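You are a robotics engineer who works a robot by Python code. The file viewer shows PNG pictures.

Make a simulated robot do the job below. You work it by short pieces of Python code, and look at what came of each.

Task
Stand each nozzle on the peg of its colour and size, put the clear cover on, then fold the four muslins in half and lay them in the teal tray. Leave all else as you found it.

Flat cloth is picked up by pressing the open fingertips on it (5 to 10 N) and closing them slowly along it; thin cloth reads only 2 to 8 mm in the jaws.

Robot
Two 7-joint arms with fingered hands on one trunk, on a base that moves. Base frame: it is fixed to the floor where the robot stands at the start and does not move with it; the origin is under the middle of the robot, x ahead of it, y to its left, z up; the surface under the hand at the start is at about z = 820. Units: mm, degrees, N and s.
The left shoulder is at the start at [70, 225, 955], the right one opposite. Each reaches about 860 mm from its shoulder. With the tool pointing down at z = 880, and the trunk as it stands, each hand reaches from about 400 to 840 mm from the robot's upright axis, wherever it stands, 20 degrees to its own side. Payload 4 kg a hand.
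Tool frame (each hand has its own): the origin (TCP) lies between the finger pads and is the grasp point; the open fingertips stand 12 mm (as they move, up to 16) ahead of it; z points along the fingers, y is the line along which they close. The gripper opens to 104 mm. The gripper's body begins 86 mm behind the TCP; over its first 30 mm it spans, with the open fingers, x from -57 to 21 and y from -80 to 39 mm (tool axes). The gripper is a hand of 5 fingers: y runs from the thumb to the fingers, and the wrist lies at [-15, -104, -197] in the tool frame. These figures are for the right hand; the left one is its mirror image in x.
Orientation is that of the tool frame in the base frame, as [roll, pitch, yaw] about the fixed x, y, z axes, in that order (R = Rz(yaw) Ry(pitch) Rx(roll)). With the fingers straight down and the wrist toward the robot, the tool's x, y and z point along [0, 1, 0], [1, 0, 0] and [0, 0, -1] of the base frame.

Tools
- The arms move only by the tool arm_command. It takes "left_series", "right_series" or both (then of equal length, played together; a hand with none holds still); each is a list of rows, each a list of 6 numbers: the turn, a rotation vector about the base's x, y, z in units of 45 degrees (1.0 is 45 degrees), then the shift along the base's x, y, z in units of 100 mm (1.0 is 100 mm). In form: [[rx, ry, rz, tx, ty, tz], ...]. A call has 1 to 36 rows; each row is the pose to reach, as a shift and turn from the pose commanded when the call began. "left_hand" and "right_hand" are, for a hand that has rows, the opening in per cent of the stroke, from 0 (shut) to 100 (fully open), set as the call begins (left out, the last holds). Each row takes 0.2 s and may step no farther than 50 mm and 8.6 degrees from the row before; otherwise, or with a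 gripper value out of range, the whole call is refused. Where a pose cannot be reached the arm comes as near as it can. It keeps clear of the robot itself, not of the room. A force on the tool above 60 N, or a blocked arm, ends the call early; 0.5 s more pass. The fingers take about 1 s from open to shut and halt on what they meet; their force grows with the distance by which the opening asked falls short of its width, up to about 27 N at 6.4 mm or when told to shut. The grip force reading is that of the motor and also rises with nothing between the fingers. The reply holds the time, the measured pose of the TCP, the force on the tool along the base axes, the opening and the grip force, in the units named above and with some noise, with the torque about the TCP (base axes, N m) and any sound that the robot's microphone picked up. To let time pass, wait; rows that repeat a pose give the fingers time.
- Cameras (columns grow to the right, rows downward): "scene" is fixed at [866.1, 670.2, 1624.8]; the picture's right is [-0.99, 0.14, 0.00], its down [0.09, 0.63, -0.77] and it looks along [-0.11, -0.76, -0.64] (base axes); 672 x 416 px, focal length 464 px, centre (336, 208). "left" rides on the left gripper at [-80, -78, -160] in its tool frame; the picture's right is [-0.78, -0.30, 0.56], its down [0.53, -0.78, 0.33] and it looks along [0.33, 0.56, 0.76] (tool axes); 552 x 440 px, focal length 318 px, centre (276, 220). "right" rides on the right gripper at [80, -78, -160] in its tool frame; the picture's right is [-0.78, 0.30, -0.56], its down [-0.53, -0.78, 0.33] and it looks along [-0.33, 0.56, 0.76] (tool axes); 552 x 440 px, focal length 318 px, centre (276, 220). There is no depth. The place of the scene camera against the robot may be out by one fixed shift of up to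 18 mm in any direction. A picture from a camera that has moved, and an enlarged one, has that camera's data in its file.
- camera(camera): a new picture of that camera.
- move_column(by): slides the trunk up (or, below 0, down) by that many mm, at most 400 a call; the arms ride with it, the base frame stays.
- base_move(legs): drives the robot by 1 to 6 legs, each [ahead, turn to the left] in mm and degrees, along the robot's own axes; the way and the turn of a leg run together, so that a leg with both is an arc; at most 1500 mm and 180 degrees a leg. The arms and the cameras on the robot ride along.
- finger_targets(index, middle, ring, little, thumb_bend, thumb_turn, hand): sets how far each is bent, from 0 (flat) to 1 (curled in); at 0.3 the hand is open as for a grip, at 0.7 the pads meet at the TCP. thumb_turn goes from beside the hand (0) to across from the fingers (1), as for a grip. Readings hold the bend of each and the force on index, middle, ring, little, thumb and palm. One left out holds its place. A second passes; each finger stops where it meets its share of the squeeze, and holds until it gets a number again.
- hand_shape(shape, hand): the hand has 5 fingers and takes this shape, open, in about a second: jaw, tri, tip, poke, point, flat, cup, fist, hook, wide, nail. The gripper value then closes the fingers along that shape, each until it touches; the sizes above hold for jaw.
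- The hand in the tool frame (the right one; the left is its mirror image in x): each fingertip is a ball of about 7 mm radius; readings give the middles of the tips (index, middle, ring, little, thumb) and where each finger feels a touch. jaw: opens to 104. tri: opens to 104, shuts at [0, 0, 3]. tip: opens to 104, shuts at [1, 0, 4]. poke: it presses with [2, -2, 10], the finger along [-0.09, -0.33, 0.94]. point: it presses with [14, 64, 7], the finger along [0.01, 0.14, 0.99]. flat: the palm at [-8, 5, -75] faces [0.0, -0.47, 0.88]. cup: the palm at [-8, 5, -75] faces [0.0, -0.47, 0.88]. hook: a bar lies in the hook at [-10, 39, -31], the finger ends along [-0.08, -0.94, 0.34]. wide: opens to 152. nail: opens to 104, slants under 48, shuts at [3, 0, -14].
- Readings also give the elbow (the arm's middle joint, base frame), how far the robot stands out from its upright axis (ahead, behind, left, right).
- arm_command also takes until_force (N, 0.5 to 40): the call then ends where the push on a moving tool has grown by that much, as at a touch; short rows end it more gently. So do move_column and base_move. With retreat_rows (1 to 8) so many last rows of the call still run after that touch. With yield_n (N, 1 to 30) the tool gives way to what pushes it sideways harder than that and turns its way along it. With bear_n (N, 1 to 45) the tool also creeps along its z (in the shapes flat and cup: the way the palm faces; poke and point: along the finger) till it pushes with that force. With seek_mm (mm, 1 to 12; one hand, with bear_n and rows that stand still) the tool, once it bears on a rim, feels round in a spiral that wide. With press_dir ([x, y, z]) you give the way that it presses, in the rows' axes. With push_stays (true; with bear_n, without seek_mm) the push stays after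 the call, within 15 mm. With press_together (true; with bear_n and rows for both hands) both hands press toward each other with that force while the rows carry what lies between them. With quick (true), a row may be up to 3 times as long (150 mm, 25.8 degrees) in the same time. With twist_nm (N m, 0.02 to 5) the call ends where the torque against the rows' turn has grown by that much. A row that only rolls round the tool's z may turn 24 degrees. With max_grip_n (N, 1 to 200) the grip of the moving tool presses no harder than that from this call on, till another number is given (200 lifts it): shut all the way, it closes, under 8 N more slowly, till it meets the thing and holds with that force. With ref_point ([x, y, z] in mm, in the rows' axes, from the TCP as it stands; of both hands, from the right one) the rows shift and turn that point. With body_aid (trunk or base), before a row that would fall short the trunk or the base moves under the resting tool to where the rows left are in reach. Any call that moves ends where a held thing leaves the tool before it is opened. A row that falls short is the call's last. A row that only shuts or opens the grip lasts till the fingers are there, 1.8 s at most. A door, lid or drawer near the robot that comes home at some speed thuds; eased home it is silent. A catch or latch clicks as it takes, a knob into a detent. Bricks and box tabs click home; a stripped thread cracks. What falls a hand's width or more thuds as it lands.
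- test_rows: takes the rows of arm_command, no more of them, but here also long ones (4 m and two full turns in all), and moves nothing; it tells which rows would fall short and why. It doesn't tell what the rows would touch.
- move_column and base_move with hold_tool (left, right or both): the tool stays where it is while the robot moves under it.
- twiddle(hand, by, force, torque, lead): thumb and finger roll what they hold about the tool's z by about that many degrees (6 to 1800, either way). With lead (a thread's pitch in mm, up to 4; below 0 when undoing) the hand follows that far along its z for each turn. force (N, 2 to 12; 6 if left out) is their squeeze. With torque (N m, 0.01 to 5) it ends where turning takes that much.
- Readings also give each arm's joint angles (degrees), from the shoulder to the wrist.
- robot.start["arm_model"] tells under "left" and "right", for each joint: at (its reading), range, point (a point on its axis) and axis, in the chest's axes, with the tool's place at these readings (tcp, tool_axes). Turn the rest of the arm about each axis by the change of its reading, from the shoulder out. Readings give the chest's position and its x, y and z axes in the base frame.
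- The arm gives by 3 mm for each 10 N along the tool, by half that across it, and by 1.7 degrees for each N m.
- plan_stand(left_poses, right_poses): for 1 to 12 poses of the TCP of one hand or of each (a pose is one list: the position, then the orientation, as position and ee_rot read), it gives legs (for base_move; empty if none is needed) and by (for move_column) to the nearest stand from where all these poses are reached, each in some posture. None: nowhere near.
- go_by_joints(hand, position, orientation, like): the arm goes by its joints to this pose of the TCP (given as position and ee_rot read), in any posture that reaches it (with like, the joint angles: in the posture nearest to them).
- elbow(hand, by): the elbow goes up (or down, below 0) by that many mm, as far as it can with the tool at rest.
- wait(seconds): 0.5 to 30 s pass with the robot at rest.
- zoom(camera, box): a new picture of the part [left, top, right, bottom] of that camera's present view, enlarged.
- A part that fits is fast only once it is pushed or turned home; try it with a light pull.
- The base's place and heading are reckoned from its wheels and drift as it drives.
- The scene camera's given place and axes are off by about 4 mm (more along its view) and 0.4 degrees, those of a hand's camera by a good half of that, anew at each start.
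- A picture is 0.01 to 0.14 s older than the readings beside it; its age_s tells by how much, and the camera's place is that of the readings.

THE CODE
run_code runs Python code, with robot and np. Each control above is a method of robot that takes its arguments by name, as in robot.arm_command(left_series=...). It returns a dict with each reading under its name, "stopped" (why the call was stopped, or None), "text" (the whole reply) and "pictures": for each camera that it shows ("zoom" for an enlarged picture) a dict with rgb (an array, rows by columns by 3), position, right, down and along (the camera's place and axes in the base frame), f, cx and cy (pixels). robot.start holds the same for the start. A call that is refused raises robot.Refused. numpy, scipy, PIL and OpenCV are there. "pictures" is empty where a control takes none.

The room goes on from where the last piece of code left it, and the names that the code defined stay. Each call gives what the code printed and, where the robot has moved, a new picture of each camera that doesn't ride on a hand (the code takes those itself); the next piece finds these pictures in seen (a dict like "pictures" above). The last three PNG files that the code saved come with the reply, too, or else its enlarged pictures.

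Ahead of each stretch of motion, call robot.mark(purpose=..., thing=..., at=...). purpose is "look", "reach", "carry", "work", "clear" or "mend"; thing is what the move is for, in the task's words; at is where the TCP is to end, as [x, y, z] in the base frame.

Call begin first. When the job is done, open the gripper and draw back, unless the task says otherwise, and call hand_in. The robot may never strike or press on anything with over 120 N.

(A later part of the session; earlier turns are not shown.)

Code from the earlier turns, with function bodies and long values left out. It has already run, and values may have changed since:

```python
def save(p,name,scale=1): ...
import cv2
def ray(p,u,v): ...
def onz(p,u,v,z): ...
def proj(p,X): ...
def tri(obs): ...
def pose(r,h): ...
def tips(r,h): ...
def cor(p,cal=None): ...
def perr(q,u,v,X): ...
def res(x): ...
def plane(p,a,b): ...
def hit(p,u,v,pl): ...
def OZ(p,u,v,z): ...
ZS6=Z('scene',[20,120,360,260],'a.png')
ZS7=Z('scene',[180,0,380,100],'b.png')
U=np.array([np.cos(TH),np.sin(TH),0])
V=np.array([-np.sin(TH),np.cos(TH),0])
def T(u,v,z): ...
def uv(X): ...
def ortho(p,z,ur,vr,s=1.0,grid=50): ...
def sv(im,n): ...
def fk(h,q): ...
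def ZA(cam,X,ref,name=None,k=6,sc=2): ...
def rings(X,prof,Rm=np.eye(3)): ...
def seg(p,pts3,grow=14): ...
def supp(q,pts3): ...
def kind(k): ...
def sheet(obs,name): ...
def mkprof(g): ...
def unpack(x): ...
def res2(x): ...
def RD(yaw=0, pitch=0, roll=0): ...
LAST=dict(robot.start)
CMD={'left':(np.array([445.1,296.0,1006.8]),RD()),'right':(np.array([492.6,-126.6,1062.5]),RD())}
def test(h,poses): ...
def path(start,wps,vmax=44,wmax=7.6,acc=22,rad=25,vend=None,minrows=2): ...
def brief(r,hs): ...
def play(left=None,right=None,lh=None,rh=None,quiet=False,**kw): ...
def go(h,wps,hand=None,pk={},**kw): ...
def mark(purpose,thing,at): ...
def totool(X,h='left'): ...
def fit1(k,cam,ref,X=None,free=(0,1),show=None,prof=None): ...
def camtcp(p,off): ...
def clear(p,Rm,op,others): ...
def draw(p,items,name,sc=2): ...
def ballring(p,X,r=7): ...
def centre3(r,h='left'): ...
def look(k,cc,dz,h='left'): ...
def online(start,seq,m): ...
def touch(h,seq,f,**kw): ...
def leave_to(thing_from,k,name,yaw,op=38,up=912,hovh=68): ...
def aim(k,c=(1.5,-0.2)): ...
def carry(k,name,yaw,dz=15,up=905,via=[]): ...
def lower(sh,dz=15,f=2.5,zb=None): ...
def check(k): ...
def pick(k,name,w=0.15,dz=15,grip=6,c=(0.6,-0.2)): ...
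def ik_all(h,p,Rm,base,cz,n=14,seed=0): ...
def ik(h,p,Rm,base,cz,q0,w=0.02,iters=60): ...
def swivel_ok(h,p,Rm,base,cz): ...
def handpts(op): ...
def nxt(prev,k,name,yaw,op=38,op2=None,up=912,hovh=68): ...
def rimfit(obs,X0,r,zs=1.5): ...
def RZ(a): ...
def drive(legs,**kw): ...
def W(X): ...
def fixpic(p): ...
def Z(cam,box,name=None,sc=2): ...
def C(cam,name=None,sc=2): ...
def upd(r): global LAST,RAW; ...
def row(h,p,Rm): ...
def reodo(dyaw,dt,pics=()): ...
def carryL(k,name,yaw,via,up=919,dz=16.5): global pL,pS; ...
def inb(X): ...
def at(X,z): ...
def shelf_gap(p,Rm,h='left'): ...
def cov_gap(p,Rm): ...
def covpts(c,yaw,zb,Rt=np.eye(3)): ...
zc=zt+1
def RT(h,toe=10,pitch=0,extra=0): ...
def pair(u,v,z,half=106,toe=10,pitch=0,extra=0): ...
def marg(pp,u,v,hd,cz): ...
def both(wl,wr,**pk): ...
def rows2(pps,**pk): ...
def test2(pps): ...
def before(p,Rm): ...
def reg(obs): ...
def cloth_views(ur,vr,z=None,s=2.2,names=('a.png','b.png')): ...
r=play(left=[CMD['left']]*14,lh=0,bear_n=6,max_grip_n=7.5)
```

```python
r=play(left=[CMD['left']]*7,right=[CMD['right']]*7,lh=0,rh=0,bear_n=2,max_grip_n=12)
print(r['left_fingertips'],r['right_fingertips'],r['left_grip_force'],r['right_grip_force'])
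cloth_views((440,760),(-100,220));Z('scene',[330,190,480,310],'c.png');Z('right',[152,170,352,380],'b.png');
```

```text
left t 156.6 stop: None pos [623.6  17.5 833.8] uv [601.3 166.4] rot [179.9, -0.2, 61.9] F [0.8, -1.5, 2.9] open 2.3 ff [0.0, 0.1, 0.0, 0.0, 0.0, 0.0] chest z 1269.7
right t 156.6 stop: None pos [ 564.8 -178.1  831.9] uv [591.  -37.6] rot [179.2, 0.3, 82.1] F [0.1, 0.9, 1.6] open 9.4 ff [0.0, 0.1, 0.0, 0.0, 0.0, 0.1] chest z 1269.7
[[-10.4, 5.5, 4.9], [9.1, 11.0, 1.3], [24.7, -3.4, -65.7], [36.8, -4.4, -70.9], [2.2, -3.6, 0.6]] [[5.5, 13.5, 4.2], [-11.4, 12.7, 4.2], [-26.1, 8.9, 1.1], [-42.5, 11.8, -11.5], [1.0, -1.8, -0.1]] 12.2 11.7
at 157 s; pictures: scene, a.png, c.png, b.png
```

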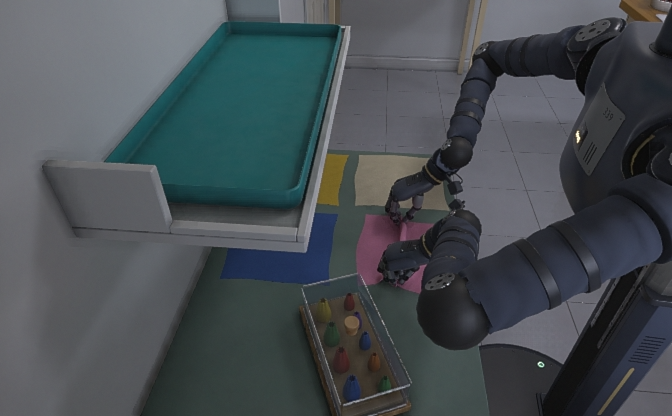

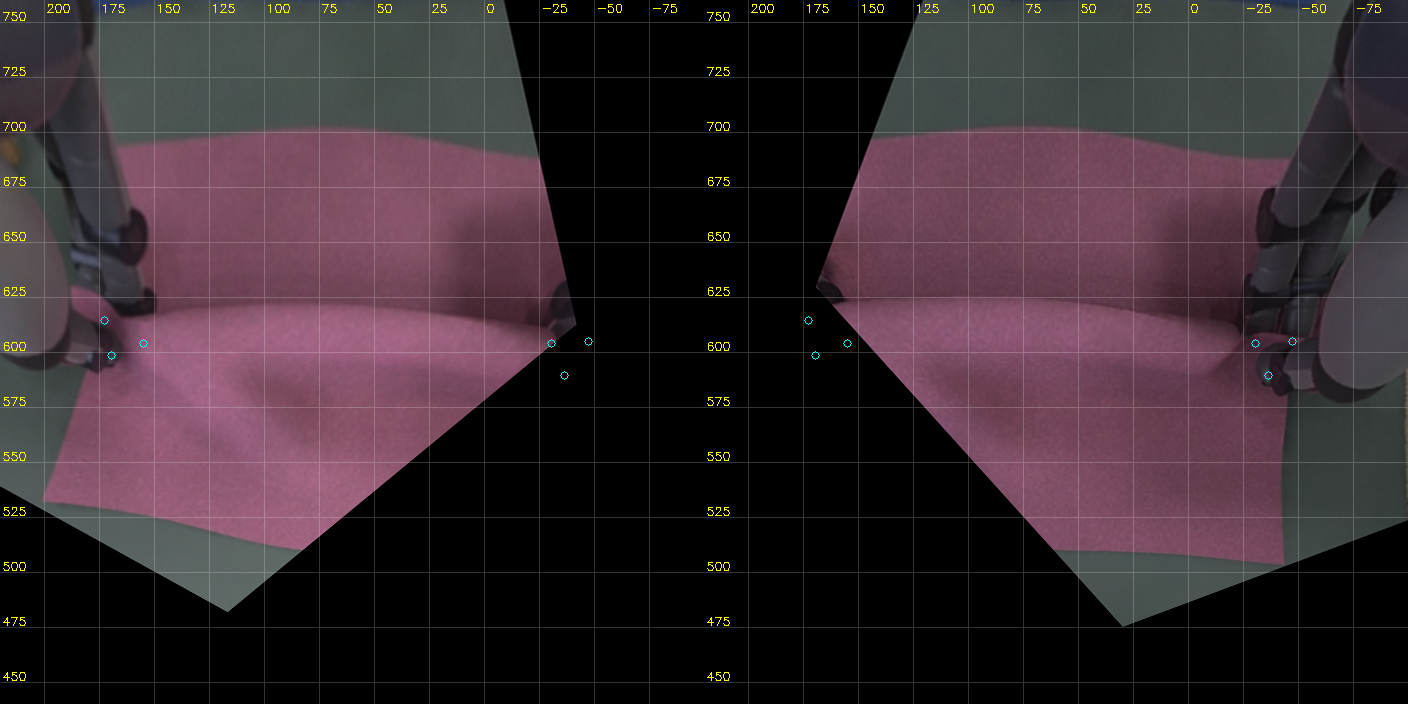

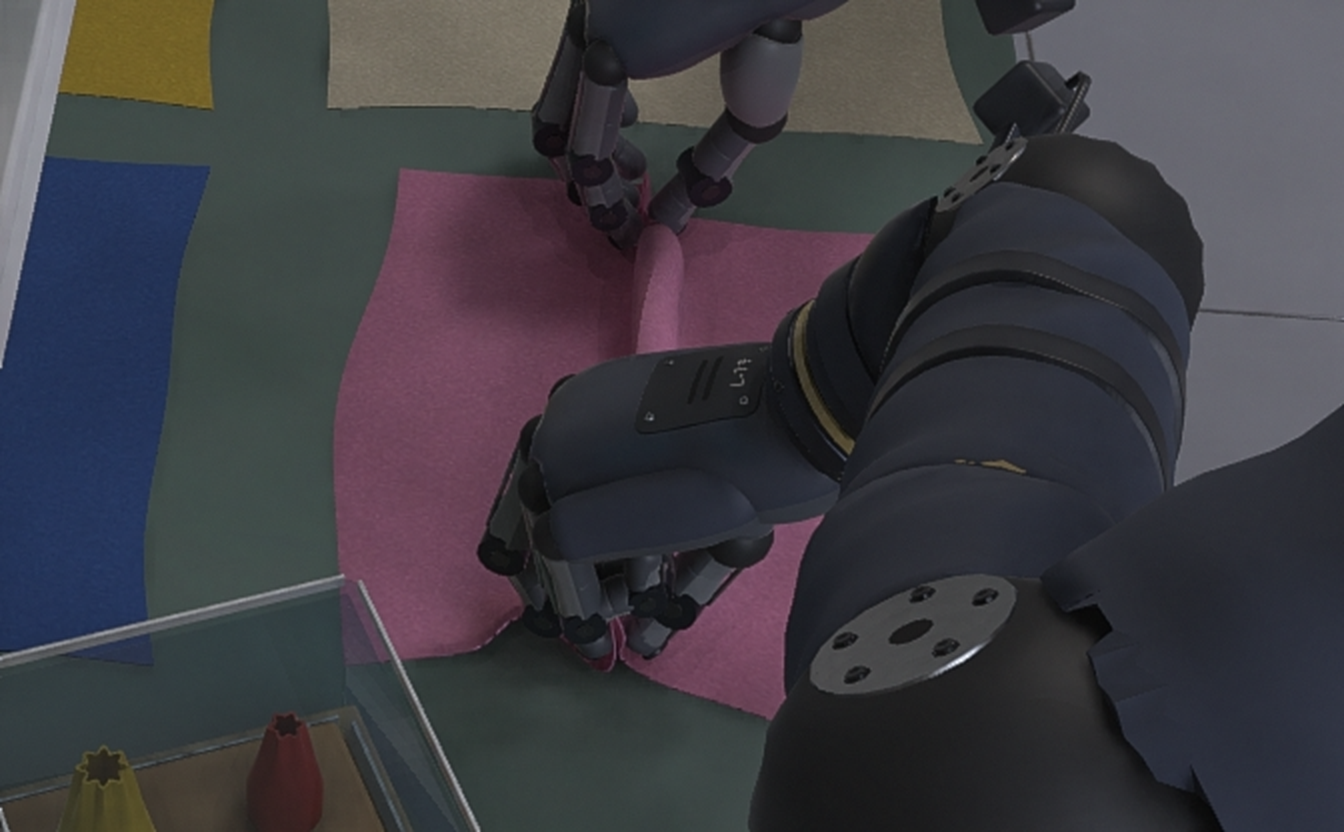

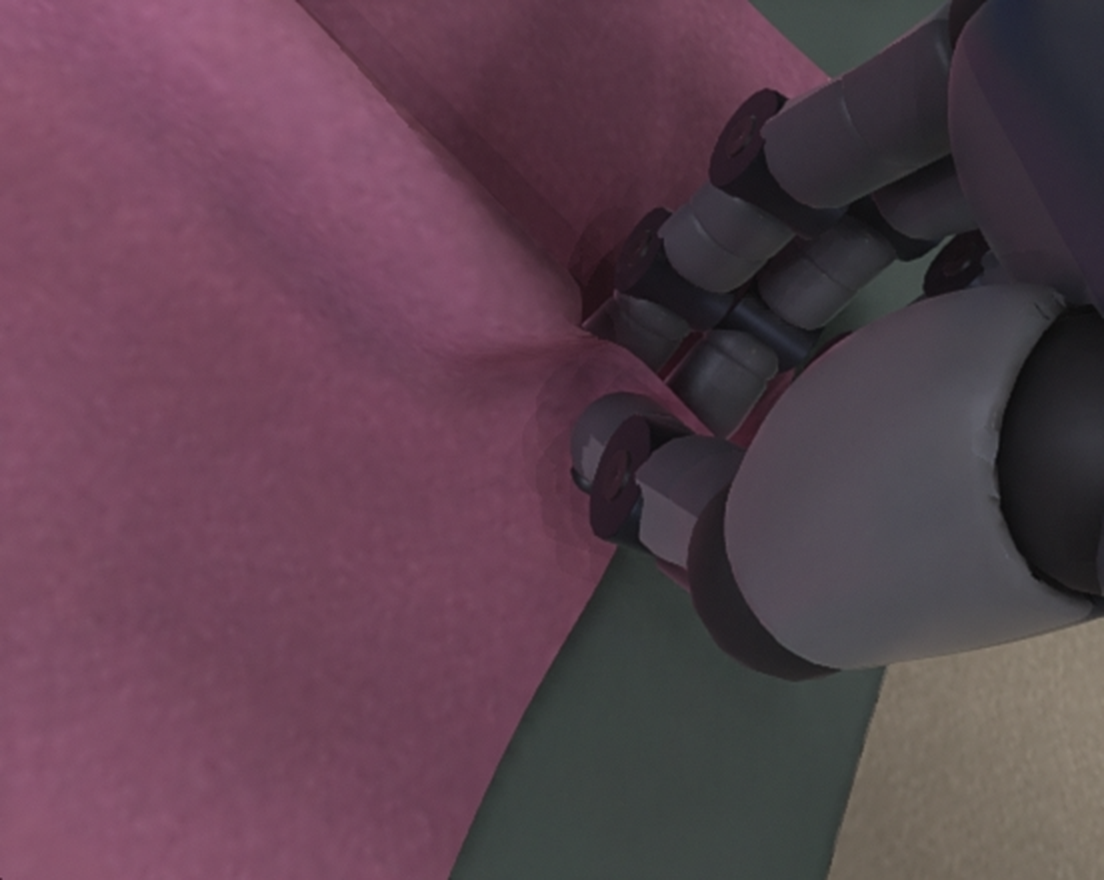

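```python
mark('work','pink muslin',CMD['left'][0]+[0,0,130])
CMD['left']=(CMD['left'][0],RD(-28.1,0.1,0.1));CMD['right']=(CMD['right'][0],RD(-7.9,0.8,0))
up={'left':(T(612,166,965),RT('left',10,0,-3)),'right':(T(602,-38,965),RT('right',10,0,-3))}
a,b=rows2([{h:(CMD[h][0]+[0,0,40],CMD[h][1]) for h in CMD},up],vmax=20,acc=7)
r=play(left=a,right=b)
print(r['left_fingertips'],r['right_fingertips'])
C('left','a.png');C('right','b.png');Z('scene',[330,170,480,300],'c.png');
```

```text
left t 159.6 stop: None pos [634.2  14.9 963.5] uv [612.2 166.4] rot [-179.7, 0.1, 62.9] F [0.0, -1.5, 0.6] open 2.4 ff [0.0, 0.0, 0.0, 0.1, 0.0, 0.1] chest z 1270.8
right t 159.6 stop: None pos [ 574.6 -179.9  965. ] uv [601. -37.] rot [180.0, 0.2, 83.0] F [0.6, 1.5, -1.5] open 9.6 ff [0.0, 0.0, 0.1, 0.0, 0.0, 0.0] chest z 1270.8
[[-8.4, 4.2, 4.8], [9.1, 11.0, 1.3], [24.7, -3.4, -65.7], [36.8, -4.4, -70.9], [2.9, -2.8, 1.1]] [[5.5, 13.5, 4.2], [-11.3, 12.6, 4.3], [-26.1, 8.9, 1.1], [-42.7, 10.0, -12.0], [1.0, -1.8, -0.1]]
at 160 s; pictures: scene, a.png, b.png, c.png
```

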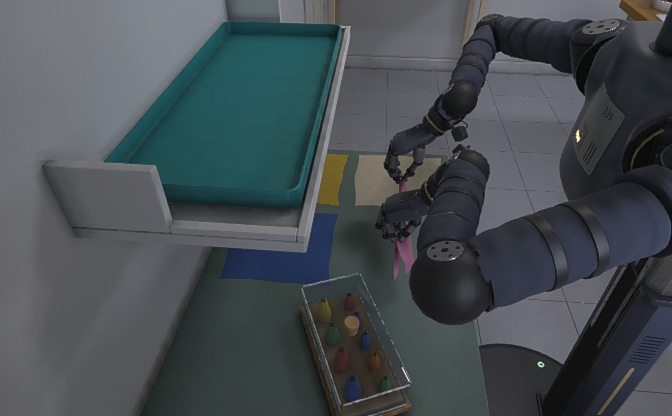

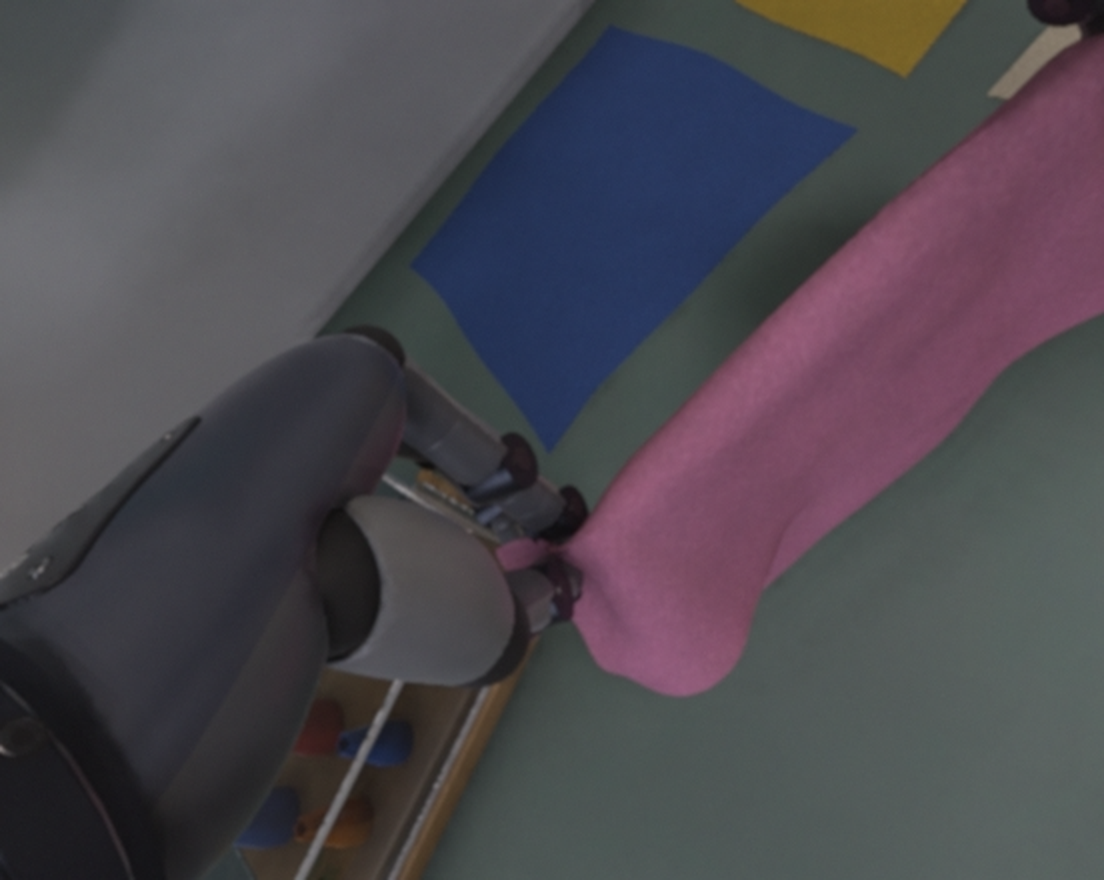

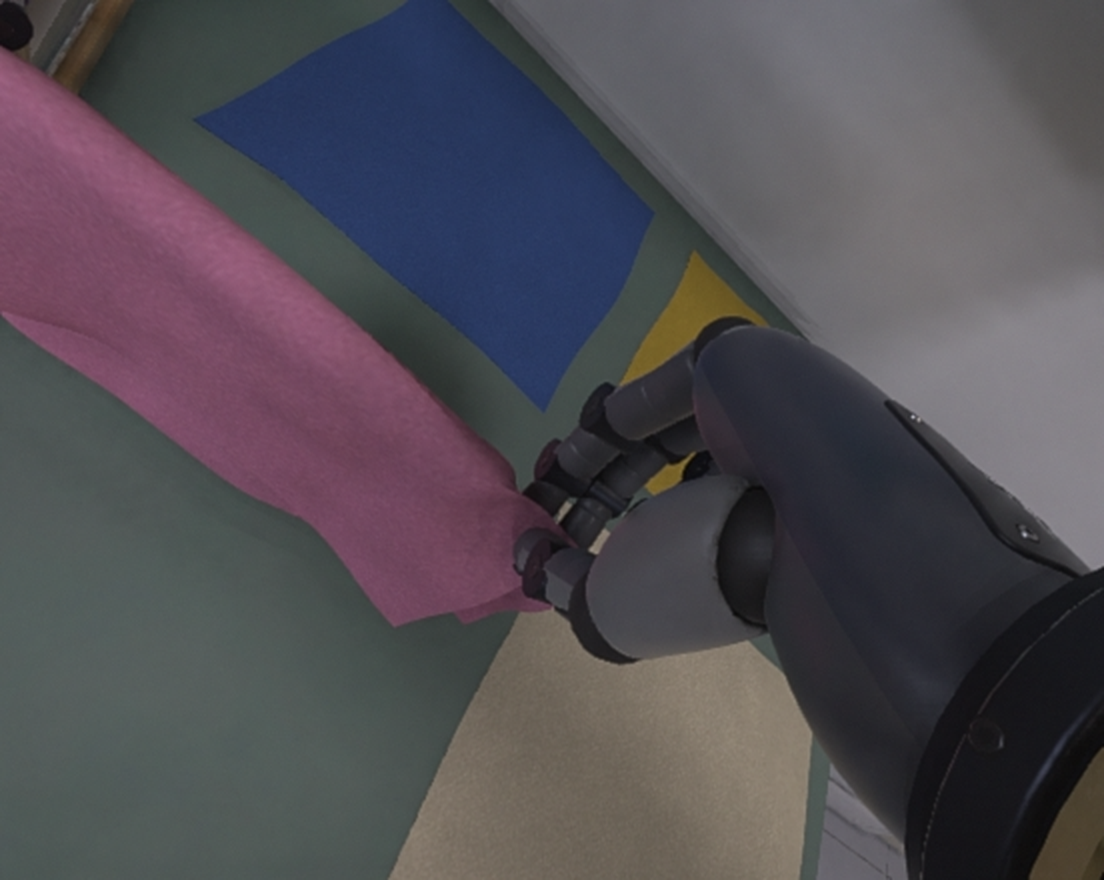

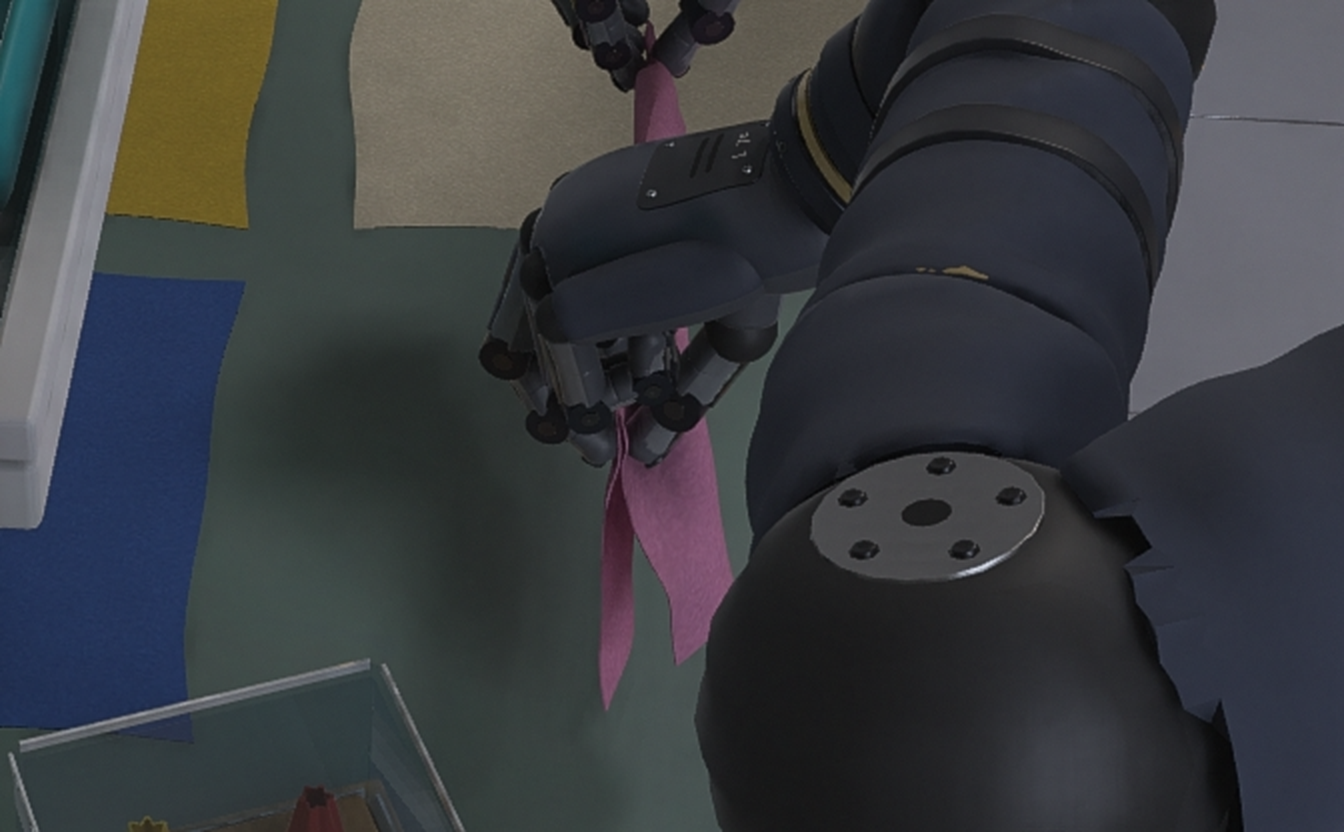

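```python
HF=101
plan=[pair(675,125,1150,HF),pair(682,180,1378,HF,pitch=10),pair(900,180,1368,HF,pitch=25)]
a,b=rows2(plan,rad=45,vmax=42,acc=16)
print([min(round(shelf_gap(*x)),round(shelf_gap(*y,h='right'))) for x,y in zip(a,b)])
test2(plan+[pair(1022,180,1335,HF,pitch=35),pair(1022,180,1304,HF,pitch=35),pair(945,180,1222,HF,pitch=20)])
mark('carry','pink muslin',T(945,180+HF,1222))
r=play(left=a,right=b)
print(r['left_elbow'],r['right_elbow'])
L17=C('left','a.png');R17=C('right','b.png');S17=Z('scene',[60,0,420,230],'c.png')
```

```text
[149, 131, 102, 75, 51, 28, 24, 27, 56, 94, 133, 158, 165, 165, 165, 165, 164, 164, 164]
every row is in reach
!! off by left [-0.   0.9 -3.3]
left t 164.3 stop: None pos [ 941.1   58.1 1364.7] uv [899.8 281.8] rot [155.5, -4.3, 67.0] F [-0.3, -0.2, -0.2] open 2.4 ff [0.0, 0.0, 0.0, 0.0, 0.1, 0.0] chest z 1270.3
right t 164.3 stop: None pos [ 893.  -137.5 1367.7] uv [899.9  80.4] rot [155.3, 4.4, 85.3] F [-0.9, 1.0, -0.2] open 9.5 ff [0.1, 0.0, 0.1, 0.1, 0.0, 0.0] chest z 1270.3
[ 662.7  389.5 1375.1] [ 487.2 -294.6 1369. ]
at 165 s; pictures: scene, a.png, b.png, c.png
```

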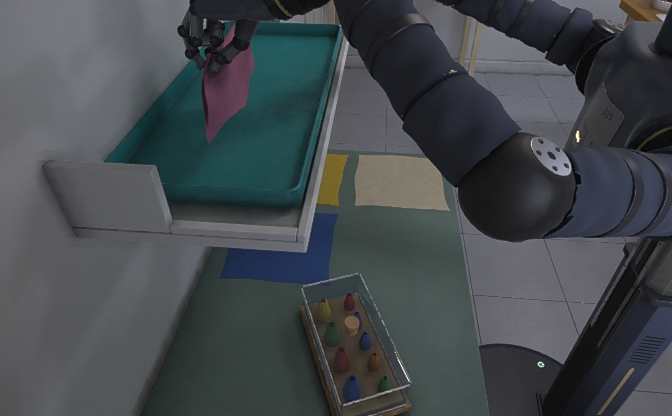

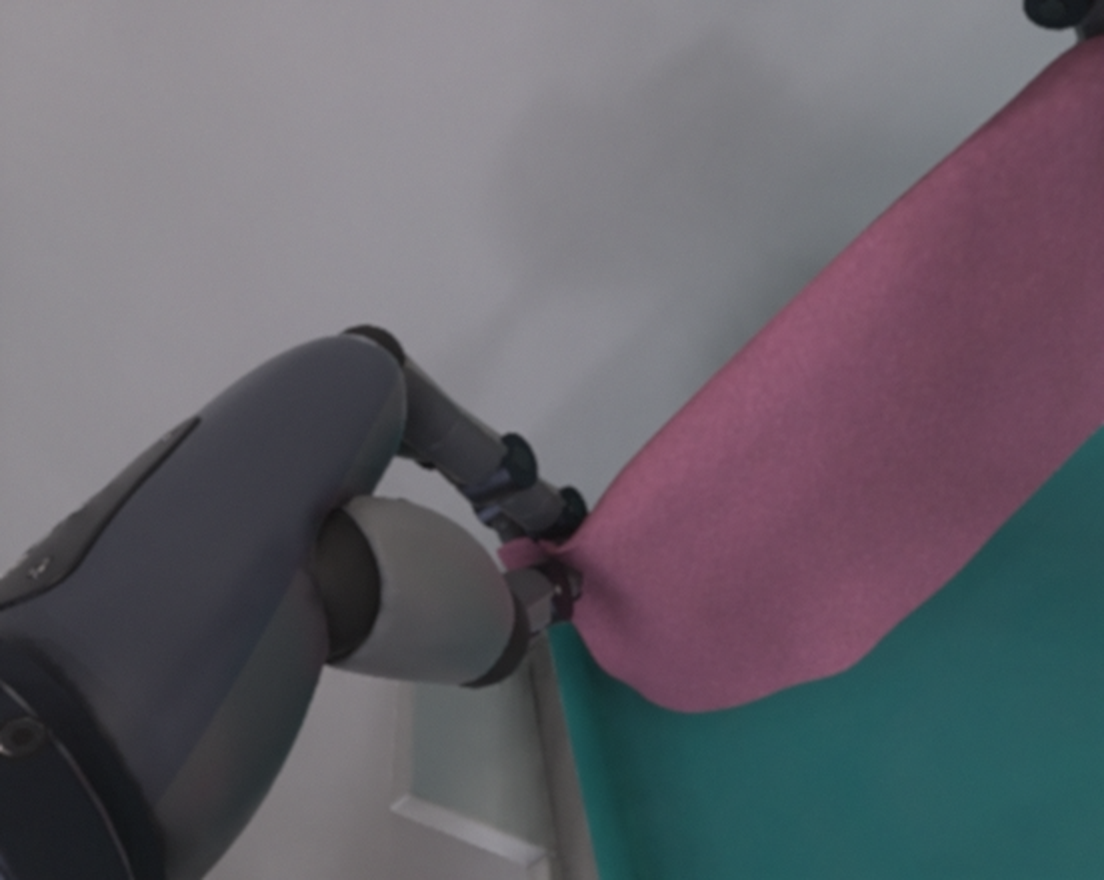

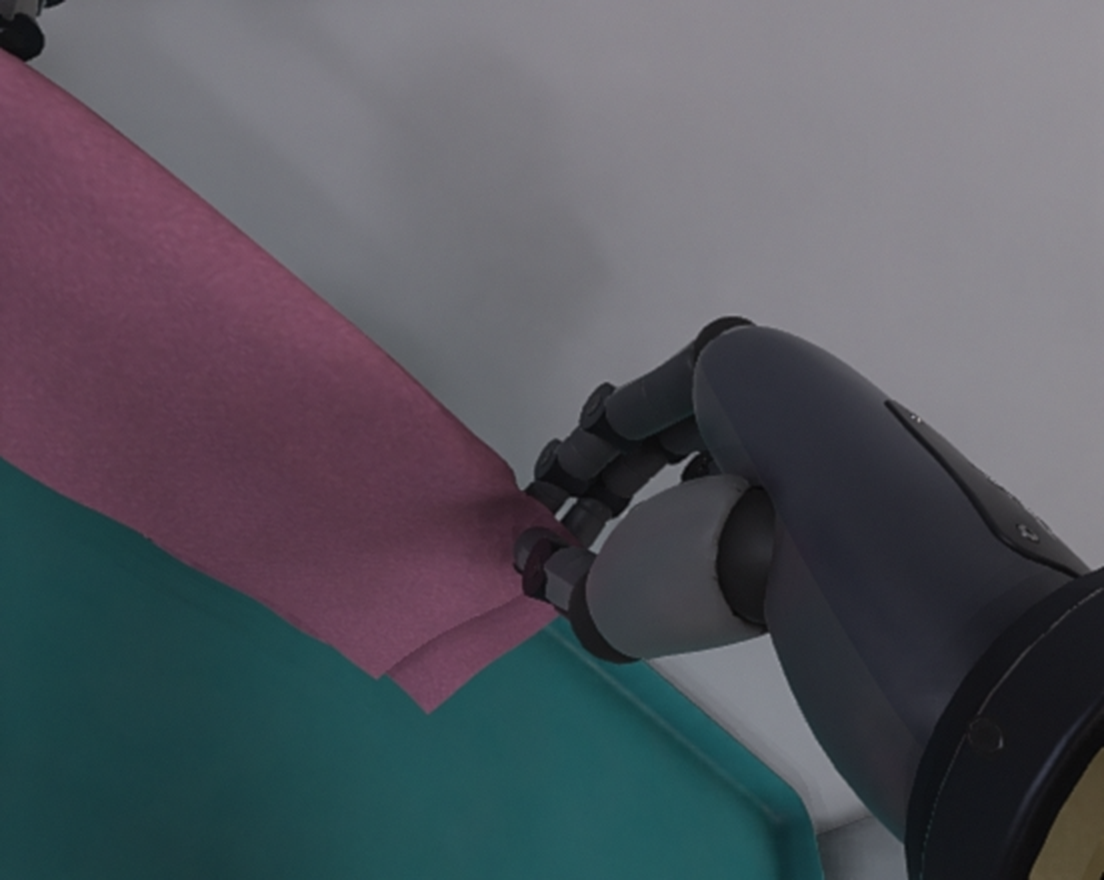

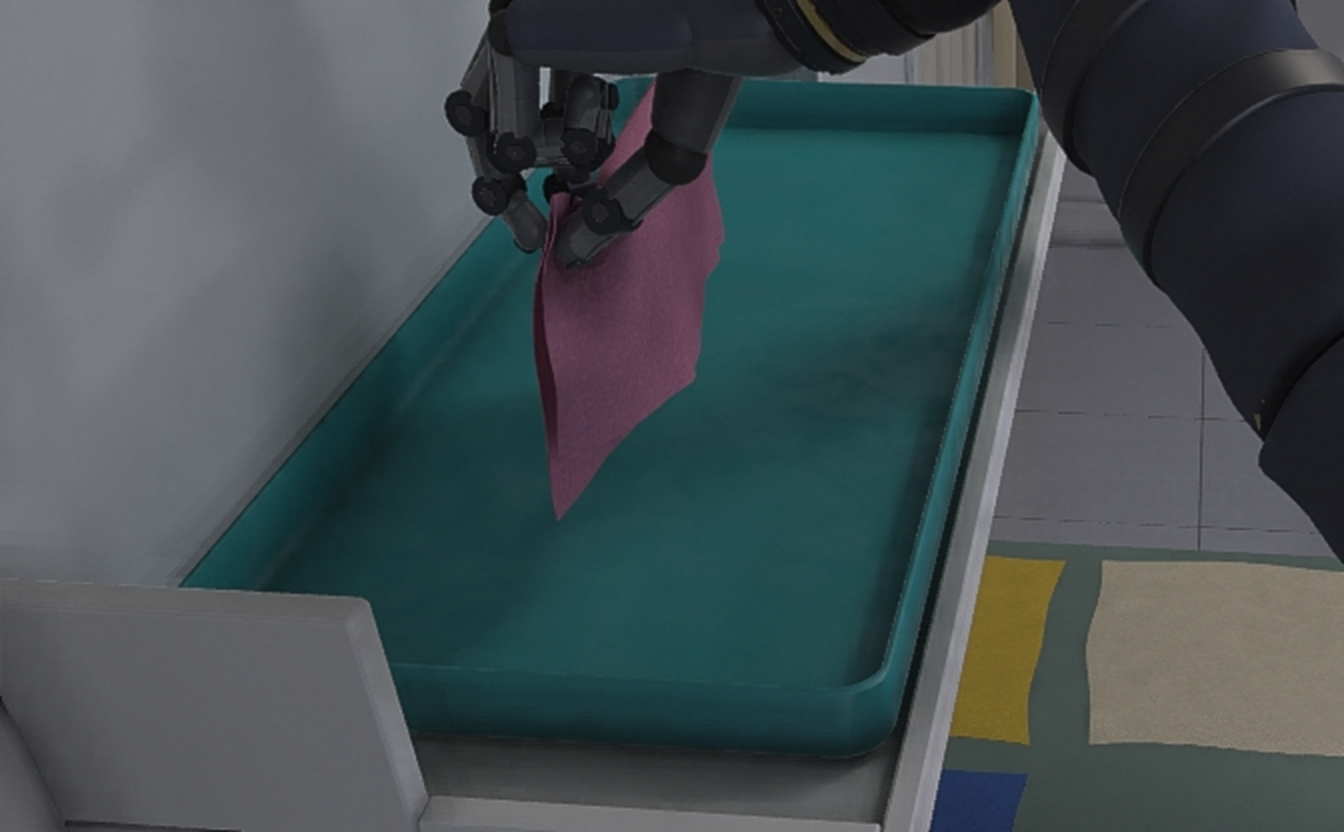

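```python
X,e=tri([(cor(R17),800/2,797/2),(cor(ZS7),297/2,150/2)]);print('far right rim corner',uv(X),e)
pl=plane(R17,(560/2,615/2),(780/2,773/2));print('far rim',uv(hit(ZS6,450/2,160/2,pl)))
pl=plane(L17,(552/2,630/2),(598/2,878/2));print('left rim',uv(hit(ZS6,800/2,404/2,pl)))
X,e=tri([(cor(R17),778/2,826/2),(cor(ZS7),332/2,225/2)]);print('floor corner',uv(X),e)
print('left corner',uv(hit(S17,558/2,520/2,(V,302))),'near-layer edge',uv(hit(S17,696/2,378/2,(U,888))))
for px in ((378,679),(428,713)): print('right corner',uv(hit(R17,px[0]/2,px[1]/2,(U,905))),uv(hit(R17,px[0]/2,px[1]/2,(U,895))))
print(uv(tri([(cor(R17),378/2,679/2),(cor(S17),724/2,243/2)])[0]))
```

```text
far right rim corner [1060.3 -268.7 1240.3] [0.8, 0.8]
far rim [1220.5  -14.2 1089.9]
left rim [ 876.5  382.1 1237.6]
floor corner [1056.8 -284.2 1208.3] [1.3, 1.3]
left corner [ 917.8  302.  1253.8] near-layer edge [ 888.   188.6 1260.3]
right corner [ 905.    76.2 1268.5] [ 895.    80.5 1281.3]
right corner [ 905.   52. 1270.] [ 895.    57.9 1282.7]
[ 898.5   79.1 1277.3]
at 165 s; pictures: none, as the robot has not moved
```

```python
vA=180
plan=[pair(1024,vA,1342,HF,pitch=32),pair(1026,vA,1310,HF,pitch=32),pair(1000,vA,1292,HF,pitch=32),pair(968,vA,1256,HF,pitch=28),pair(939,vA,1223,HF,pitch=20)]
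a1,b1=rows2(plan[:2],rad=20,vmax=26,acc=13,vend=8)
r=play(left=a1,right=b1)
Z('scene',[60,0,420,230],'a.png')
a,b=rows2(plan[2:],rad=12,vmax=14,acc=10,vend=6)
r=play(left=a,right=b)
C('right','b.png');Z('scene',[60,0,420,230],'c.png');
```

```text
left t 167.5 stop: None pos [1064.    27.7 1307.8] uv [1026.4  281.8] rot [148.3, -5.3, 67.5] F [-0.1, -0.6, 0.1] open 2.4 ff [0.0, 0.0, 0.0, 0.1, 0.0, 0.1] chest z 1270.3
right t 167.5 stop: None pos [1014.3 -168.9 1309.8] uv [1025.2   79. ] rot [148.4, 5.6, 84.5] F [-0.2, 0.8, -0.2] open 9.5 ff [0.0, 0.0, 0.0, 0.0, 0.0, 0.0] chest z 1270.3
left t 170.1 stop: None pos [ 979.7   48.6 1221.5] uv [939.5 281.9] rot [160.2, -3.3, 66.8] F [0.0, -1.8, 0.9] open 2.4 ff [0.0, 0.0, 0.0, 0.1, 0.1, 0.0] chest z 1272.1
right t 170.1 stop: None pos [ 929.1 -146.4 1224.4] uv [937.1  80.4] rot [160.1, 3.7, 85.4] F [0.2, 0.7, 1.2] open 9.7 ff [0.0, 0.1, 0.0, 0.1, 0.0, 0.0] chest z 1272.1
at 170 s; pictures: scene, a.png, b.png, c.png
```

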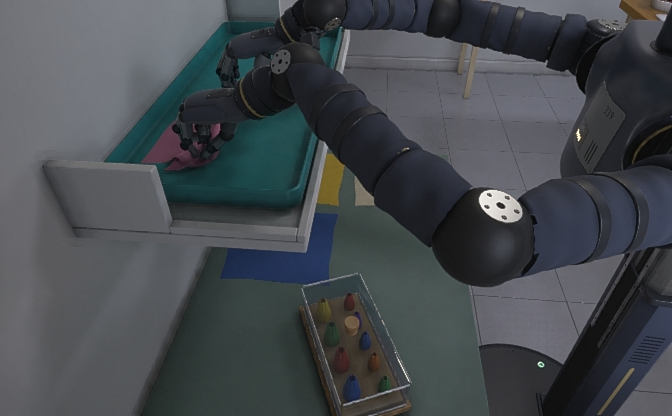

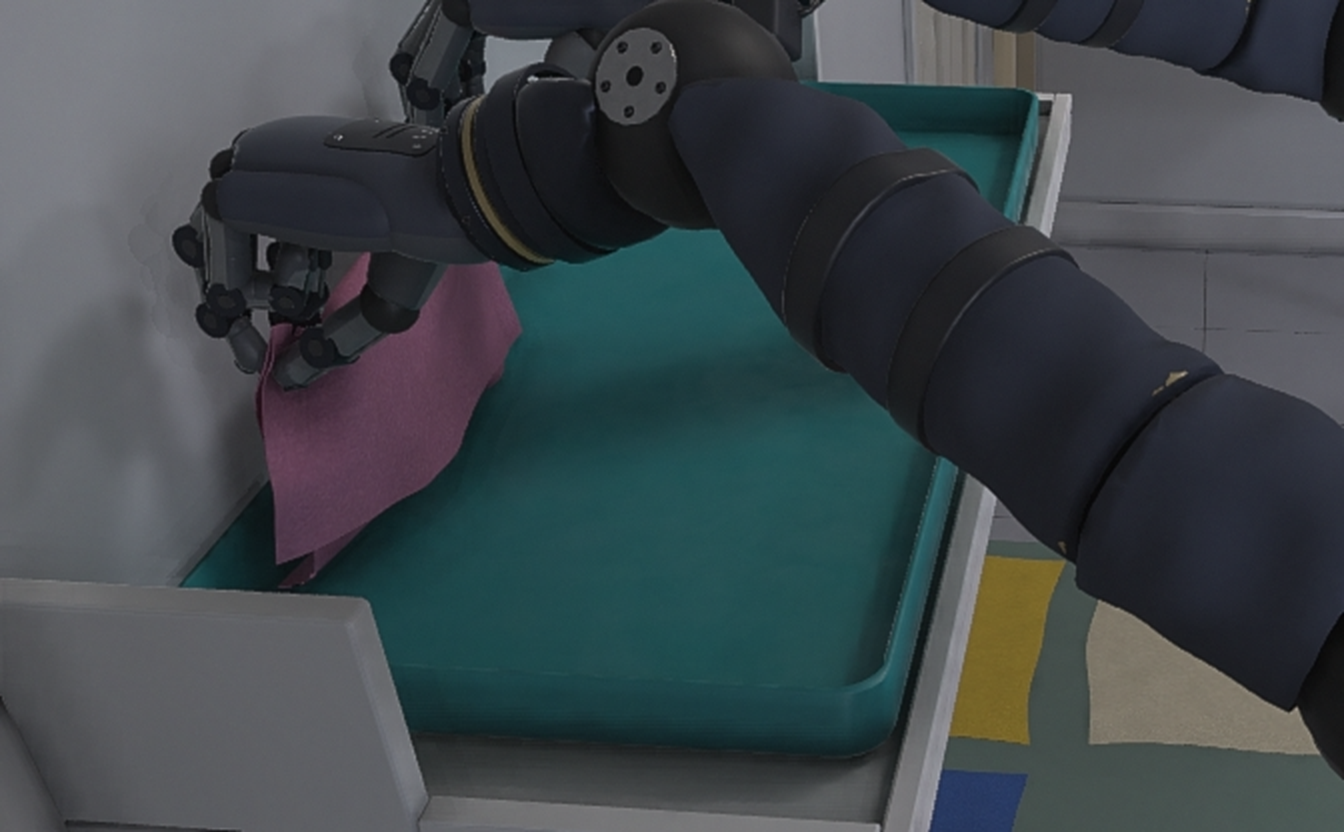

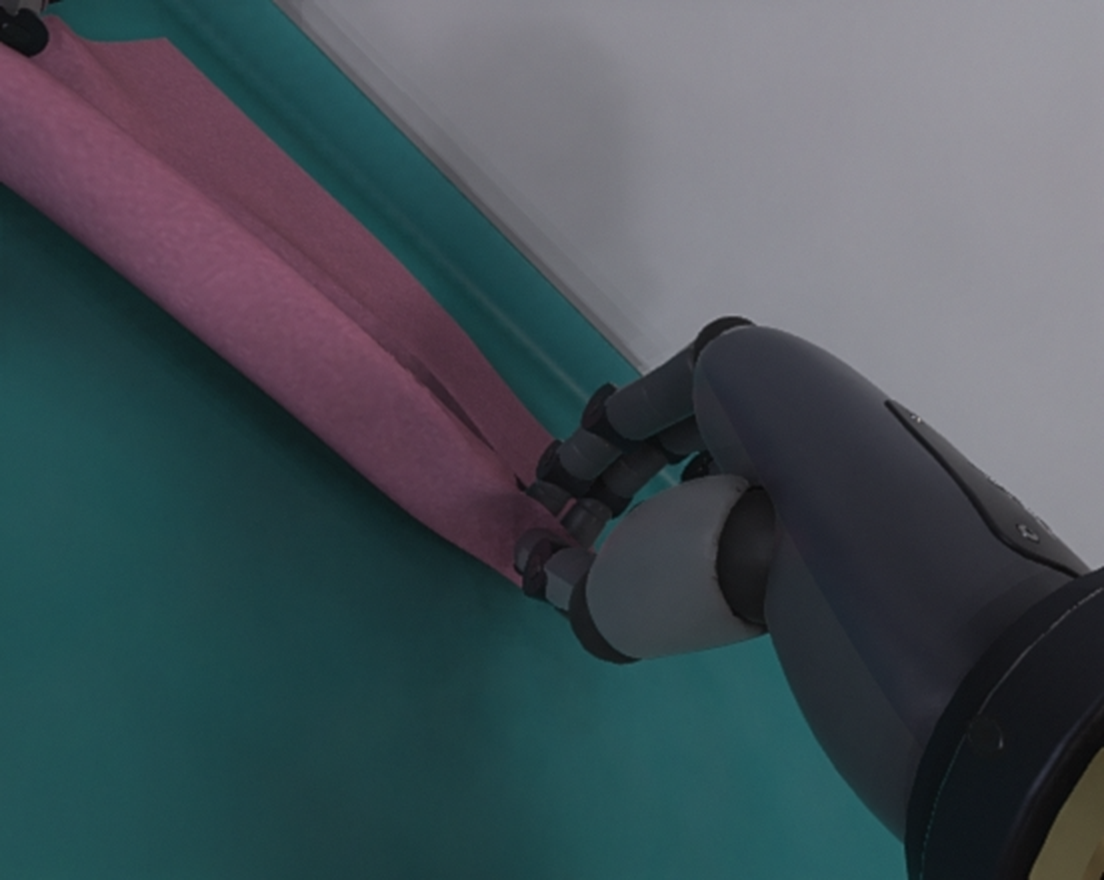

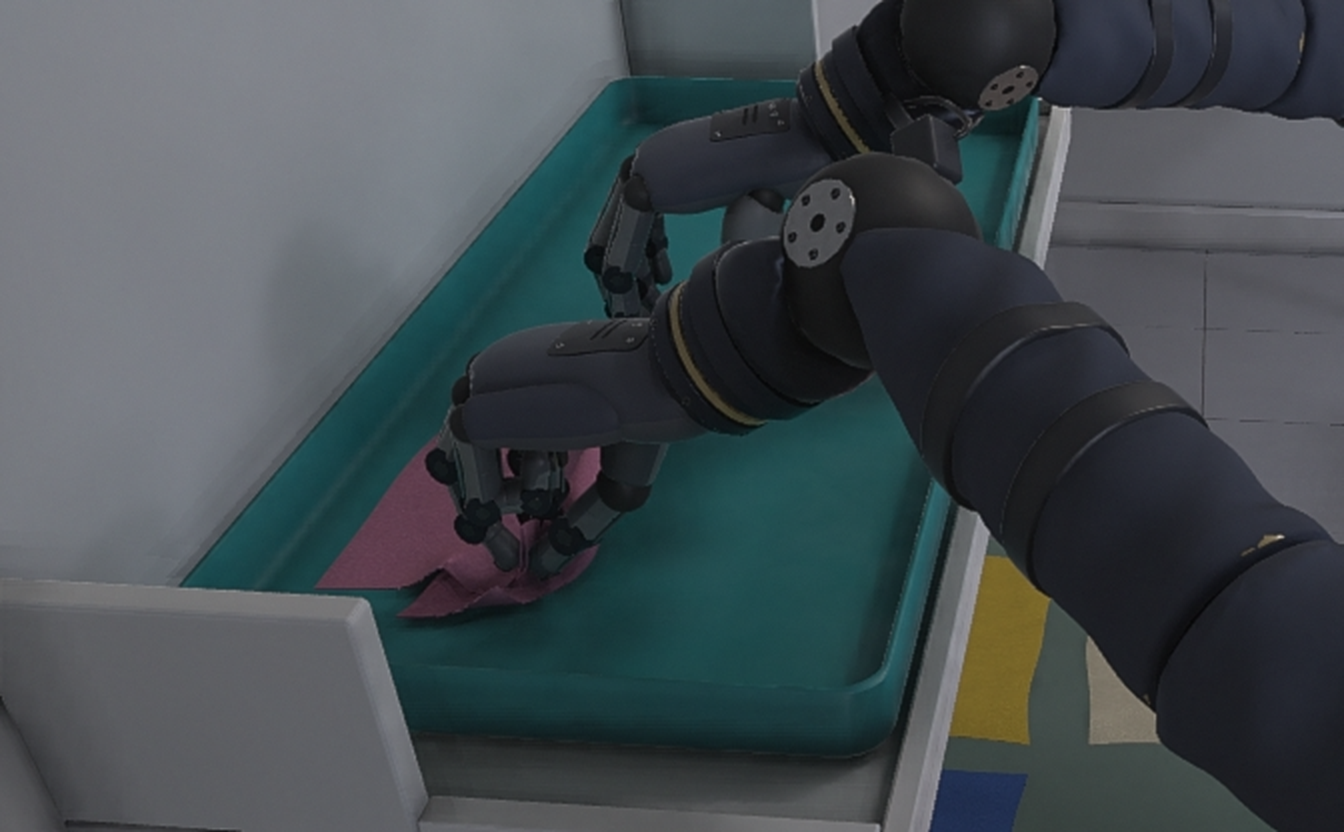

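```python
S18=Z('scene',[120,95,250,190],'b.png')
for nm,px in (('top corner',(318,588)),('low corner',(400,617)),('belly',(598,552))): print(nm,uv(OZ(S17,px[0]/2,px[1]/2,1205)))
cloth_views((850,1080),(20,360),z=1205,s=2.0)
C('left','c.png');
```

```text
top corner [1037.8  289.8 1205. ]
low corner [ 993.9  307.8 1205. ]
belly [ 924.5  250.9 1205. ]
at 170 s; pictures: b.png, a.png, c.png
```

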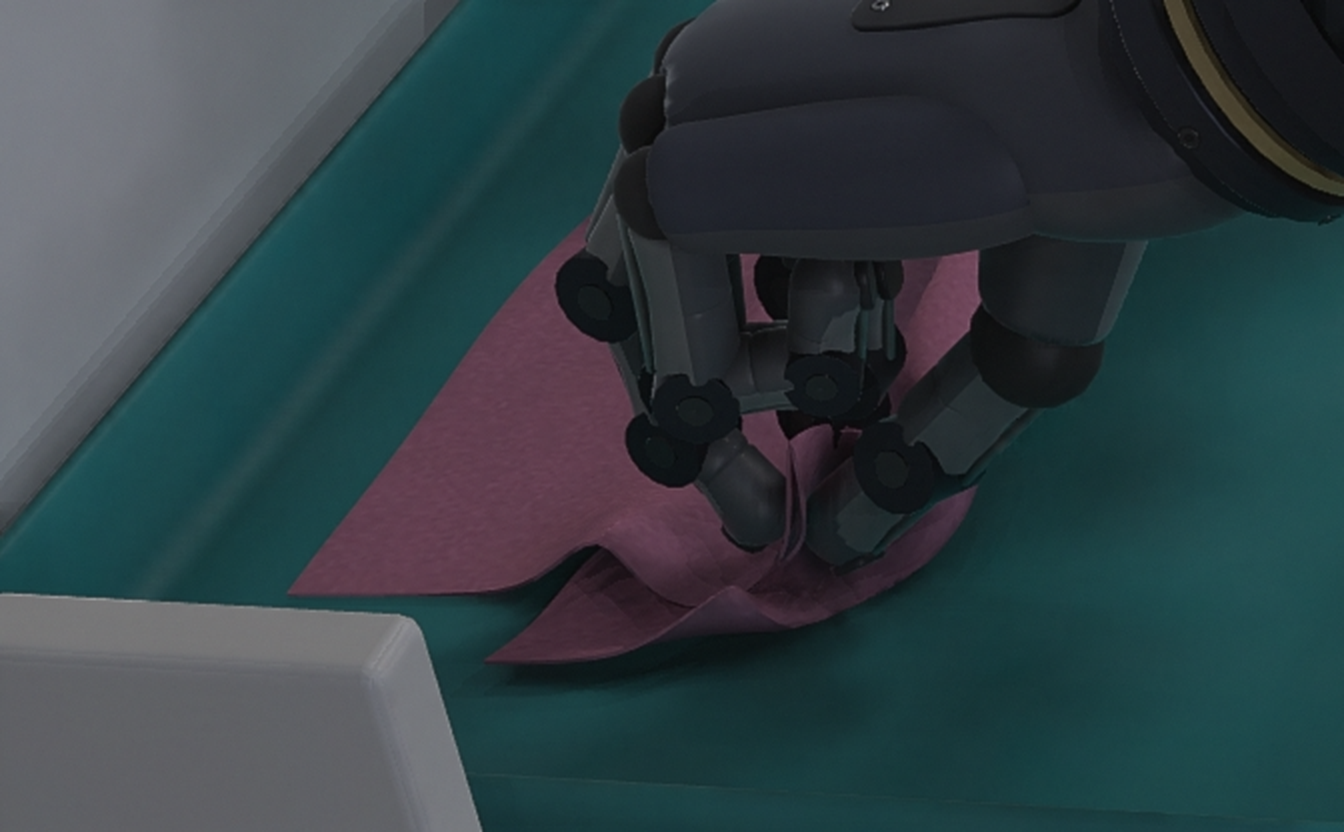

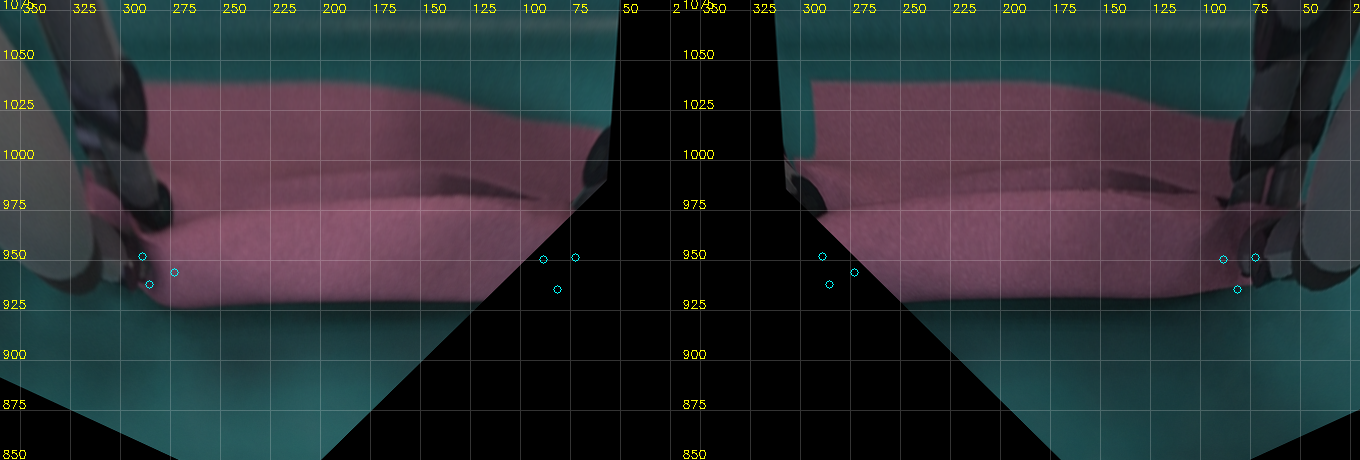

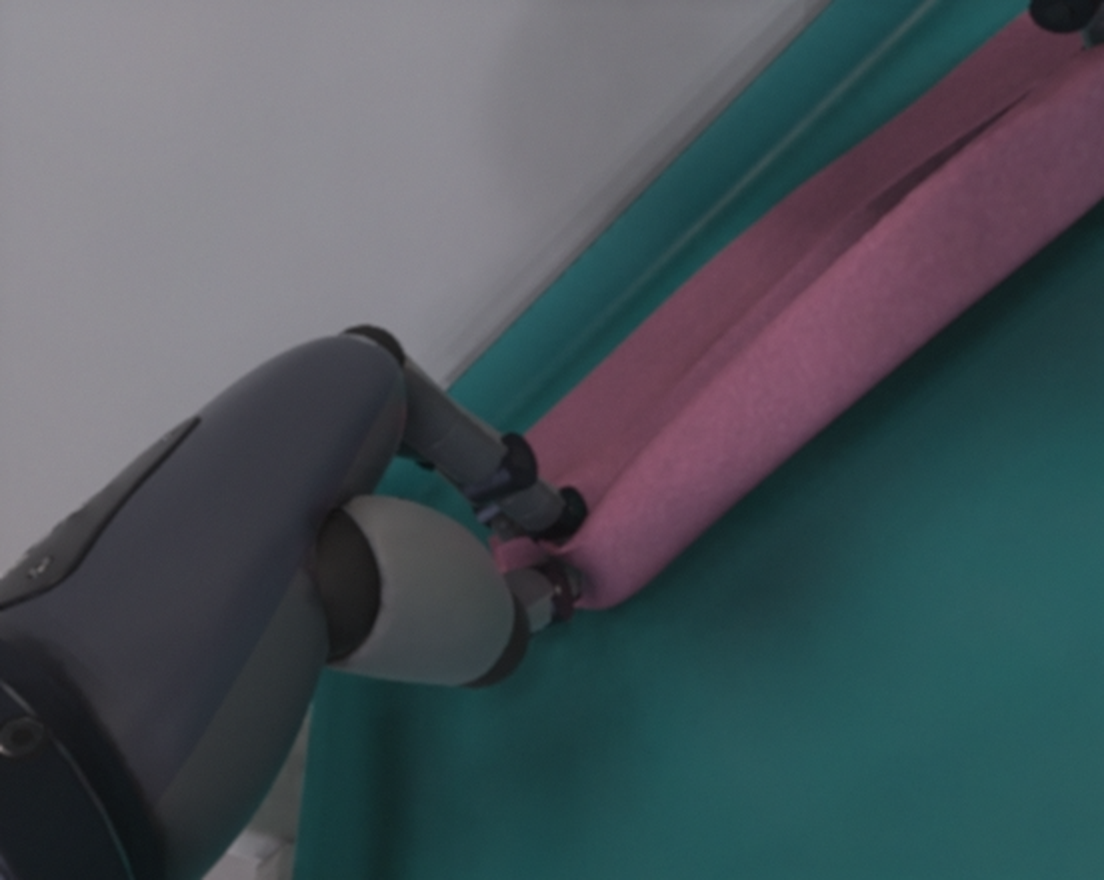

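```python
mark('work','pink muslin',T(916,vA+HF,1226))
a,b=rows2([pair(916,vA,1226,HF,pitch=32)],vmax=14,acc=10,vend=8)
r=play(left=a,right=b)
S18=Z('scene',[120,95,280,190],'b.png')
cloth_views((850,1080),(20,360),z=1205,s=2.0)
sv(ortho(S18,1205,(850,1080),(20,360),3,25),'c.png')
```

```text
left t 171.3 stop: None pos [ 956.6   54.4 1224.8] uv [915.7 282. ] rot [148.3, -5.2, 67.9] F [0.4, -1.3, 0.2] open 2.4 ff [0.0, 0.0, 0.0, 0.1, 0.0, 0.0] chest z 1273.4
right t 171.3 stop: None pos [ 907.3 -141.2 1224.1] uv [914.7  80.3] rot [148.4, 5.6, 84.4] F [0.5, 0.2, 0.2] open 9.6 ff [0.1, 0.0, 0.0, 0.1, 0.0, 0.0] chest z 1273.4
at 171 s; pictures: scene, b.png, a.png, c.png
```

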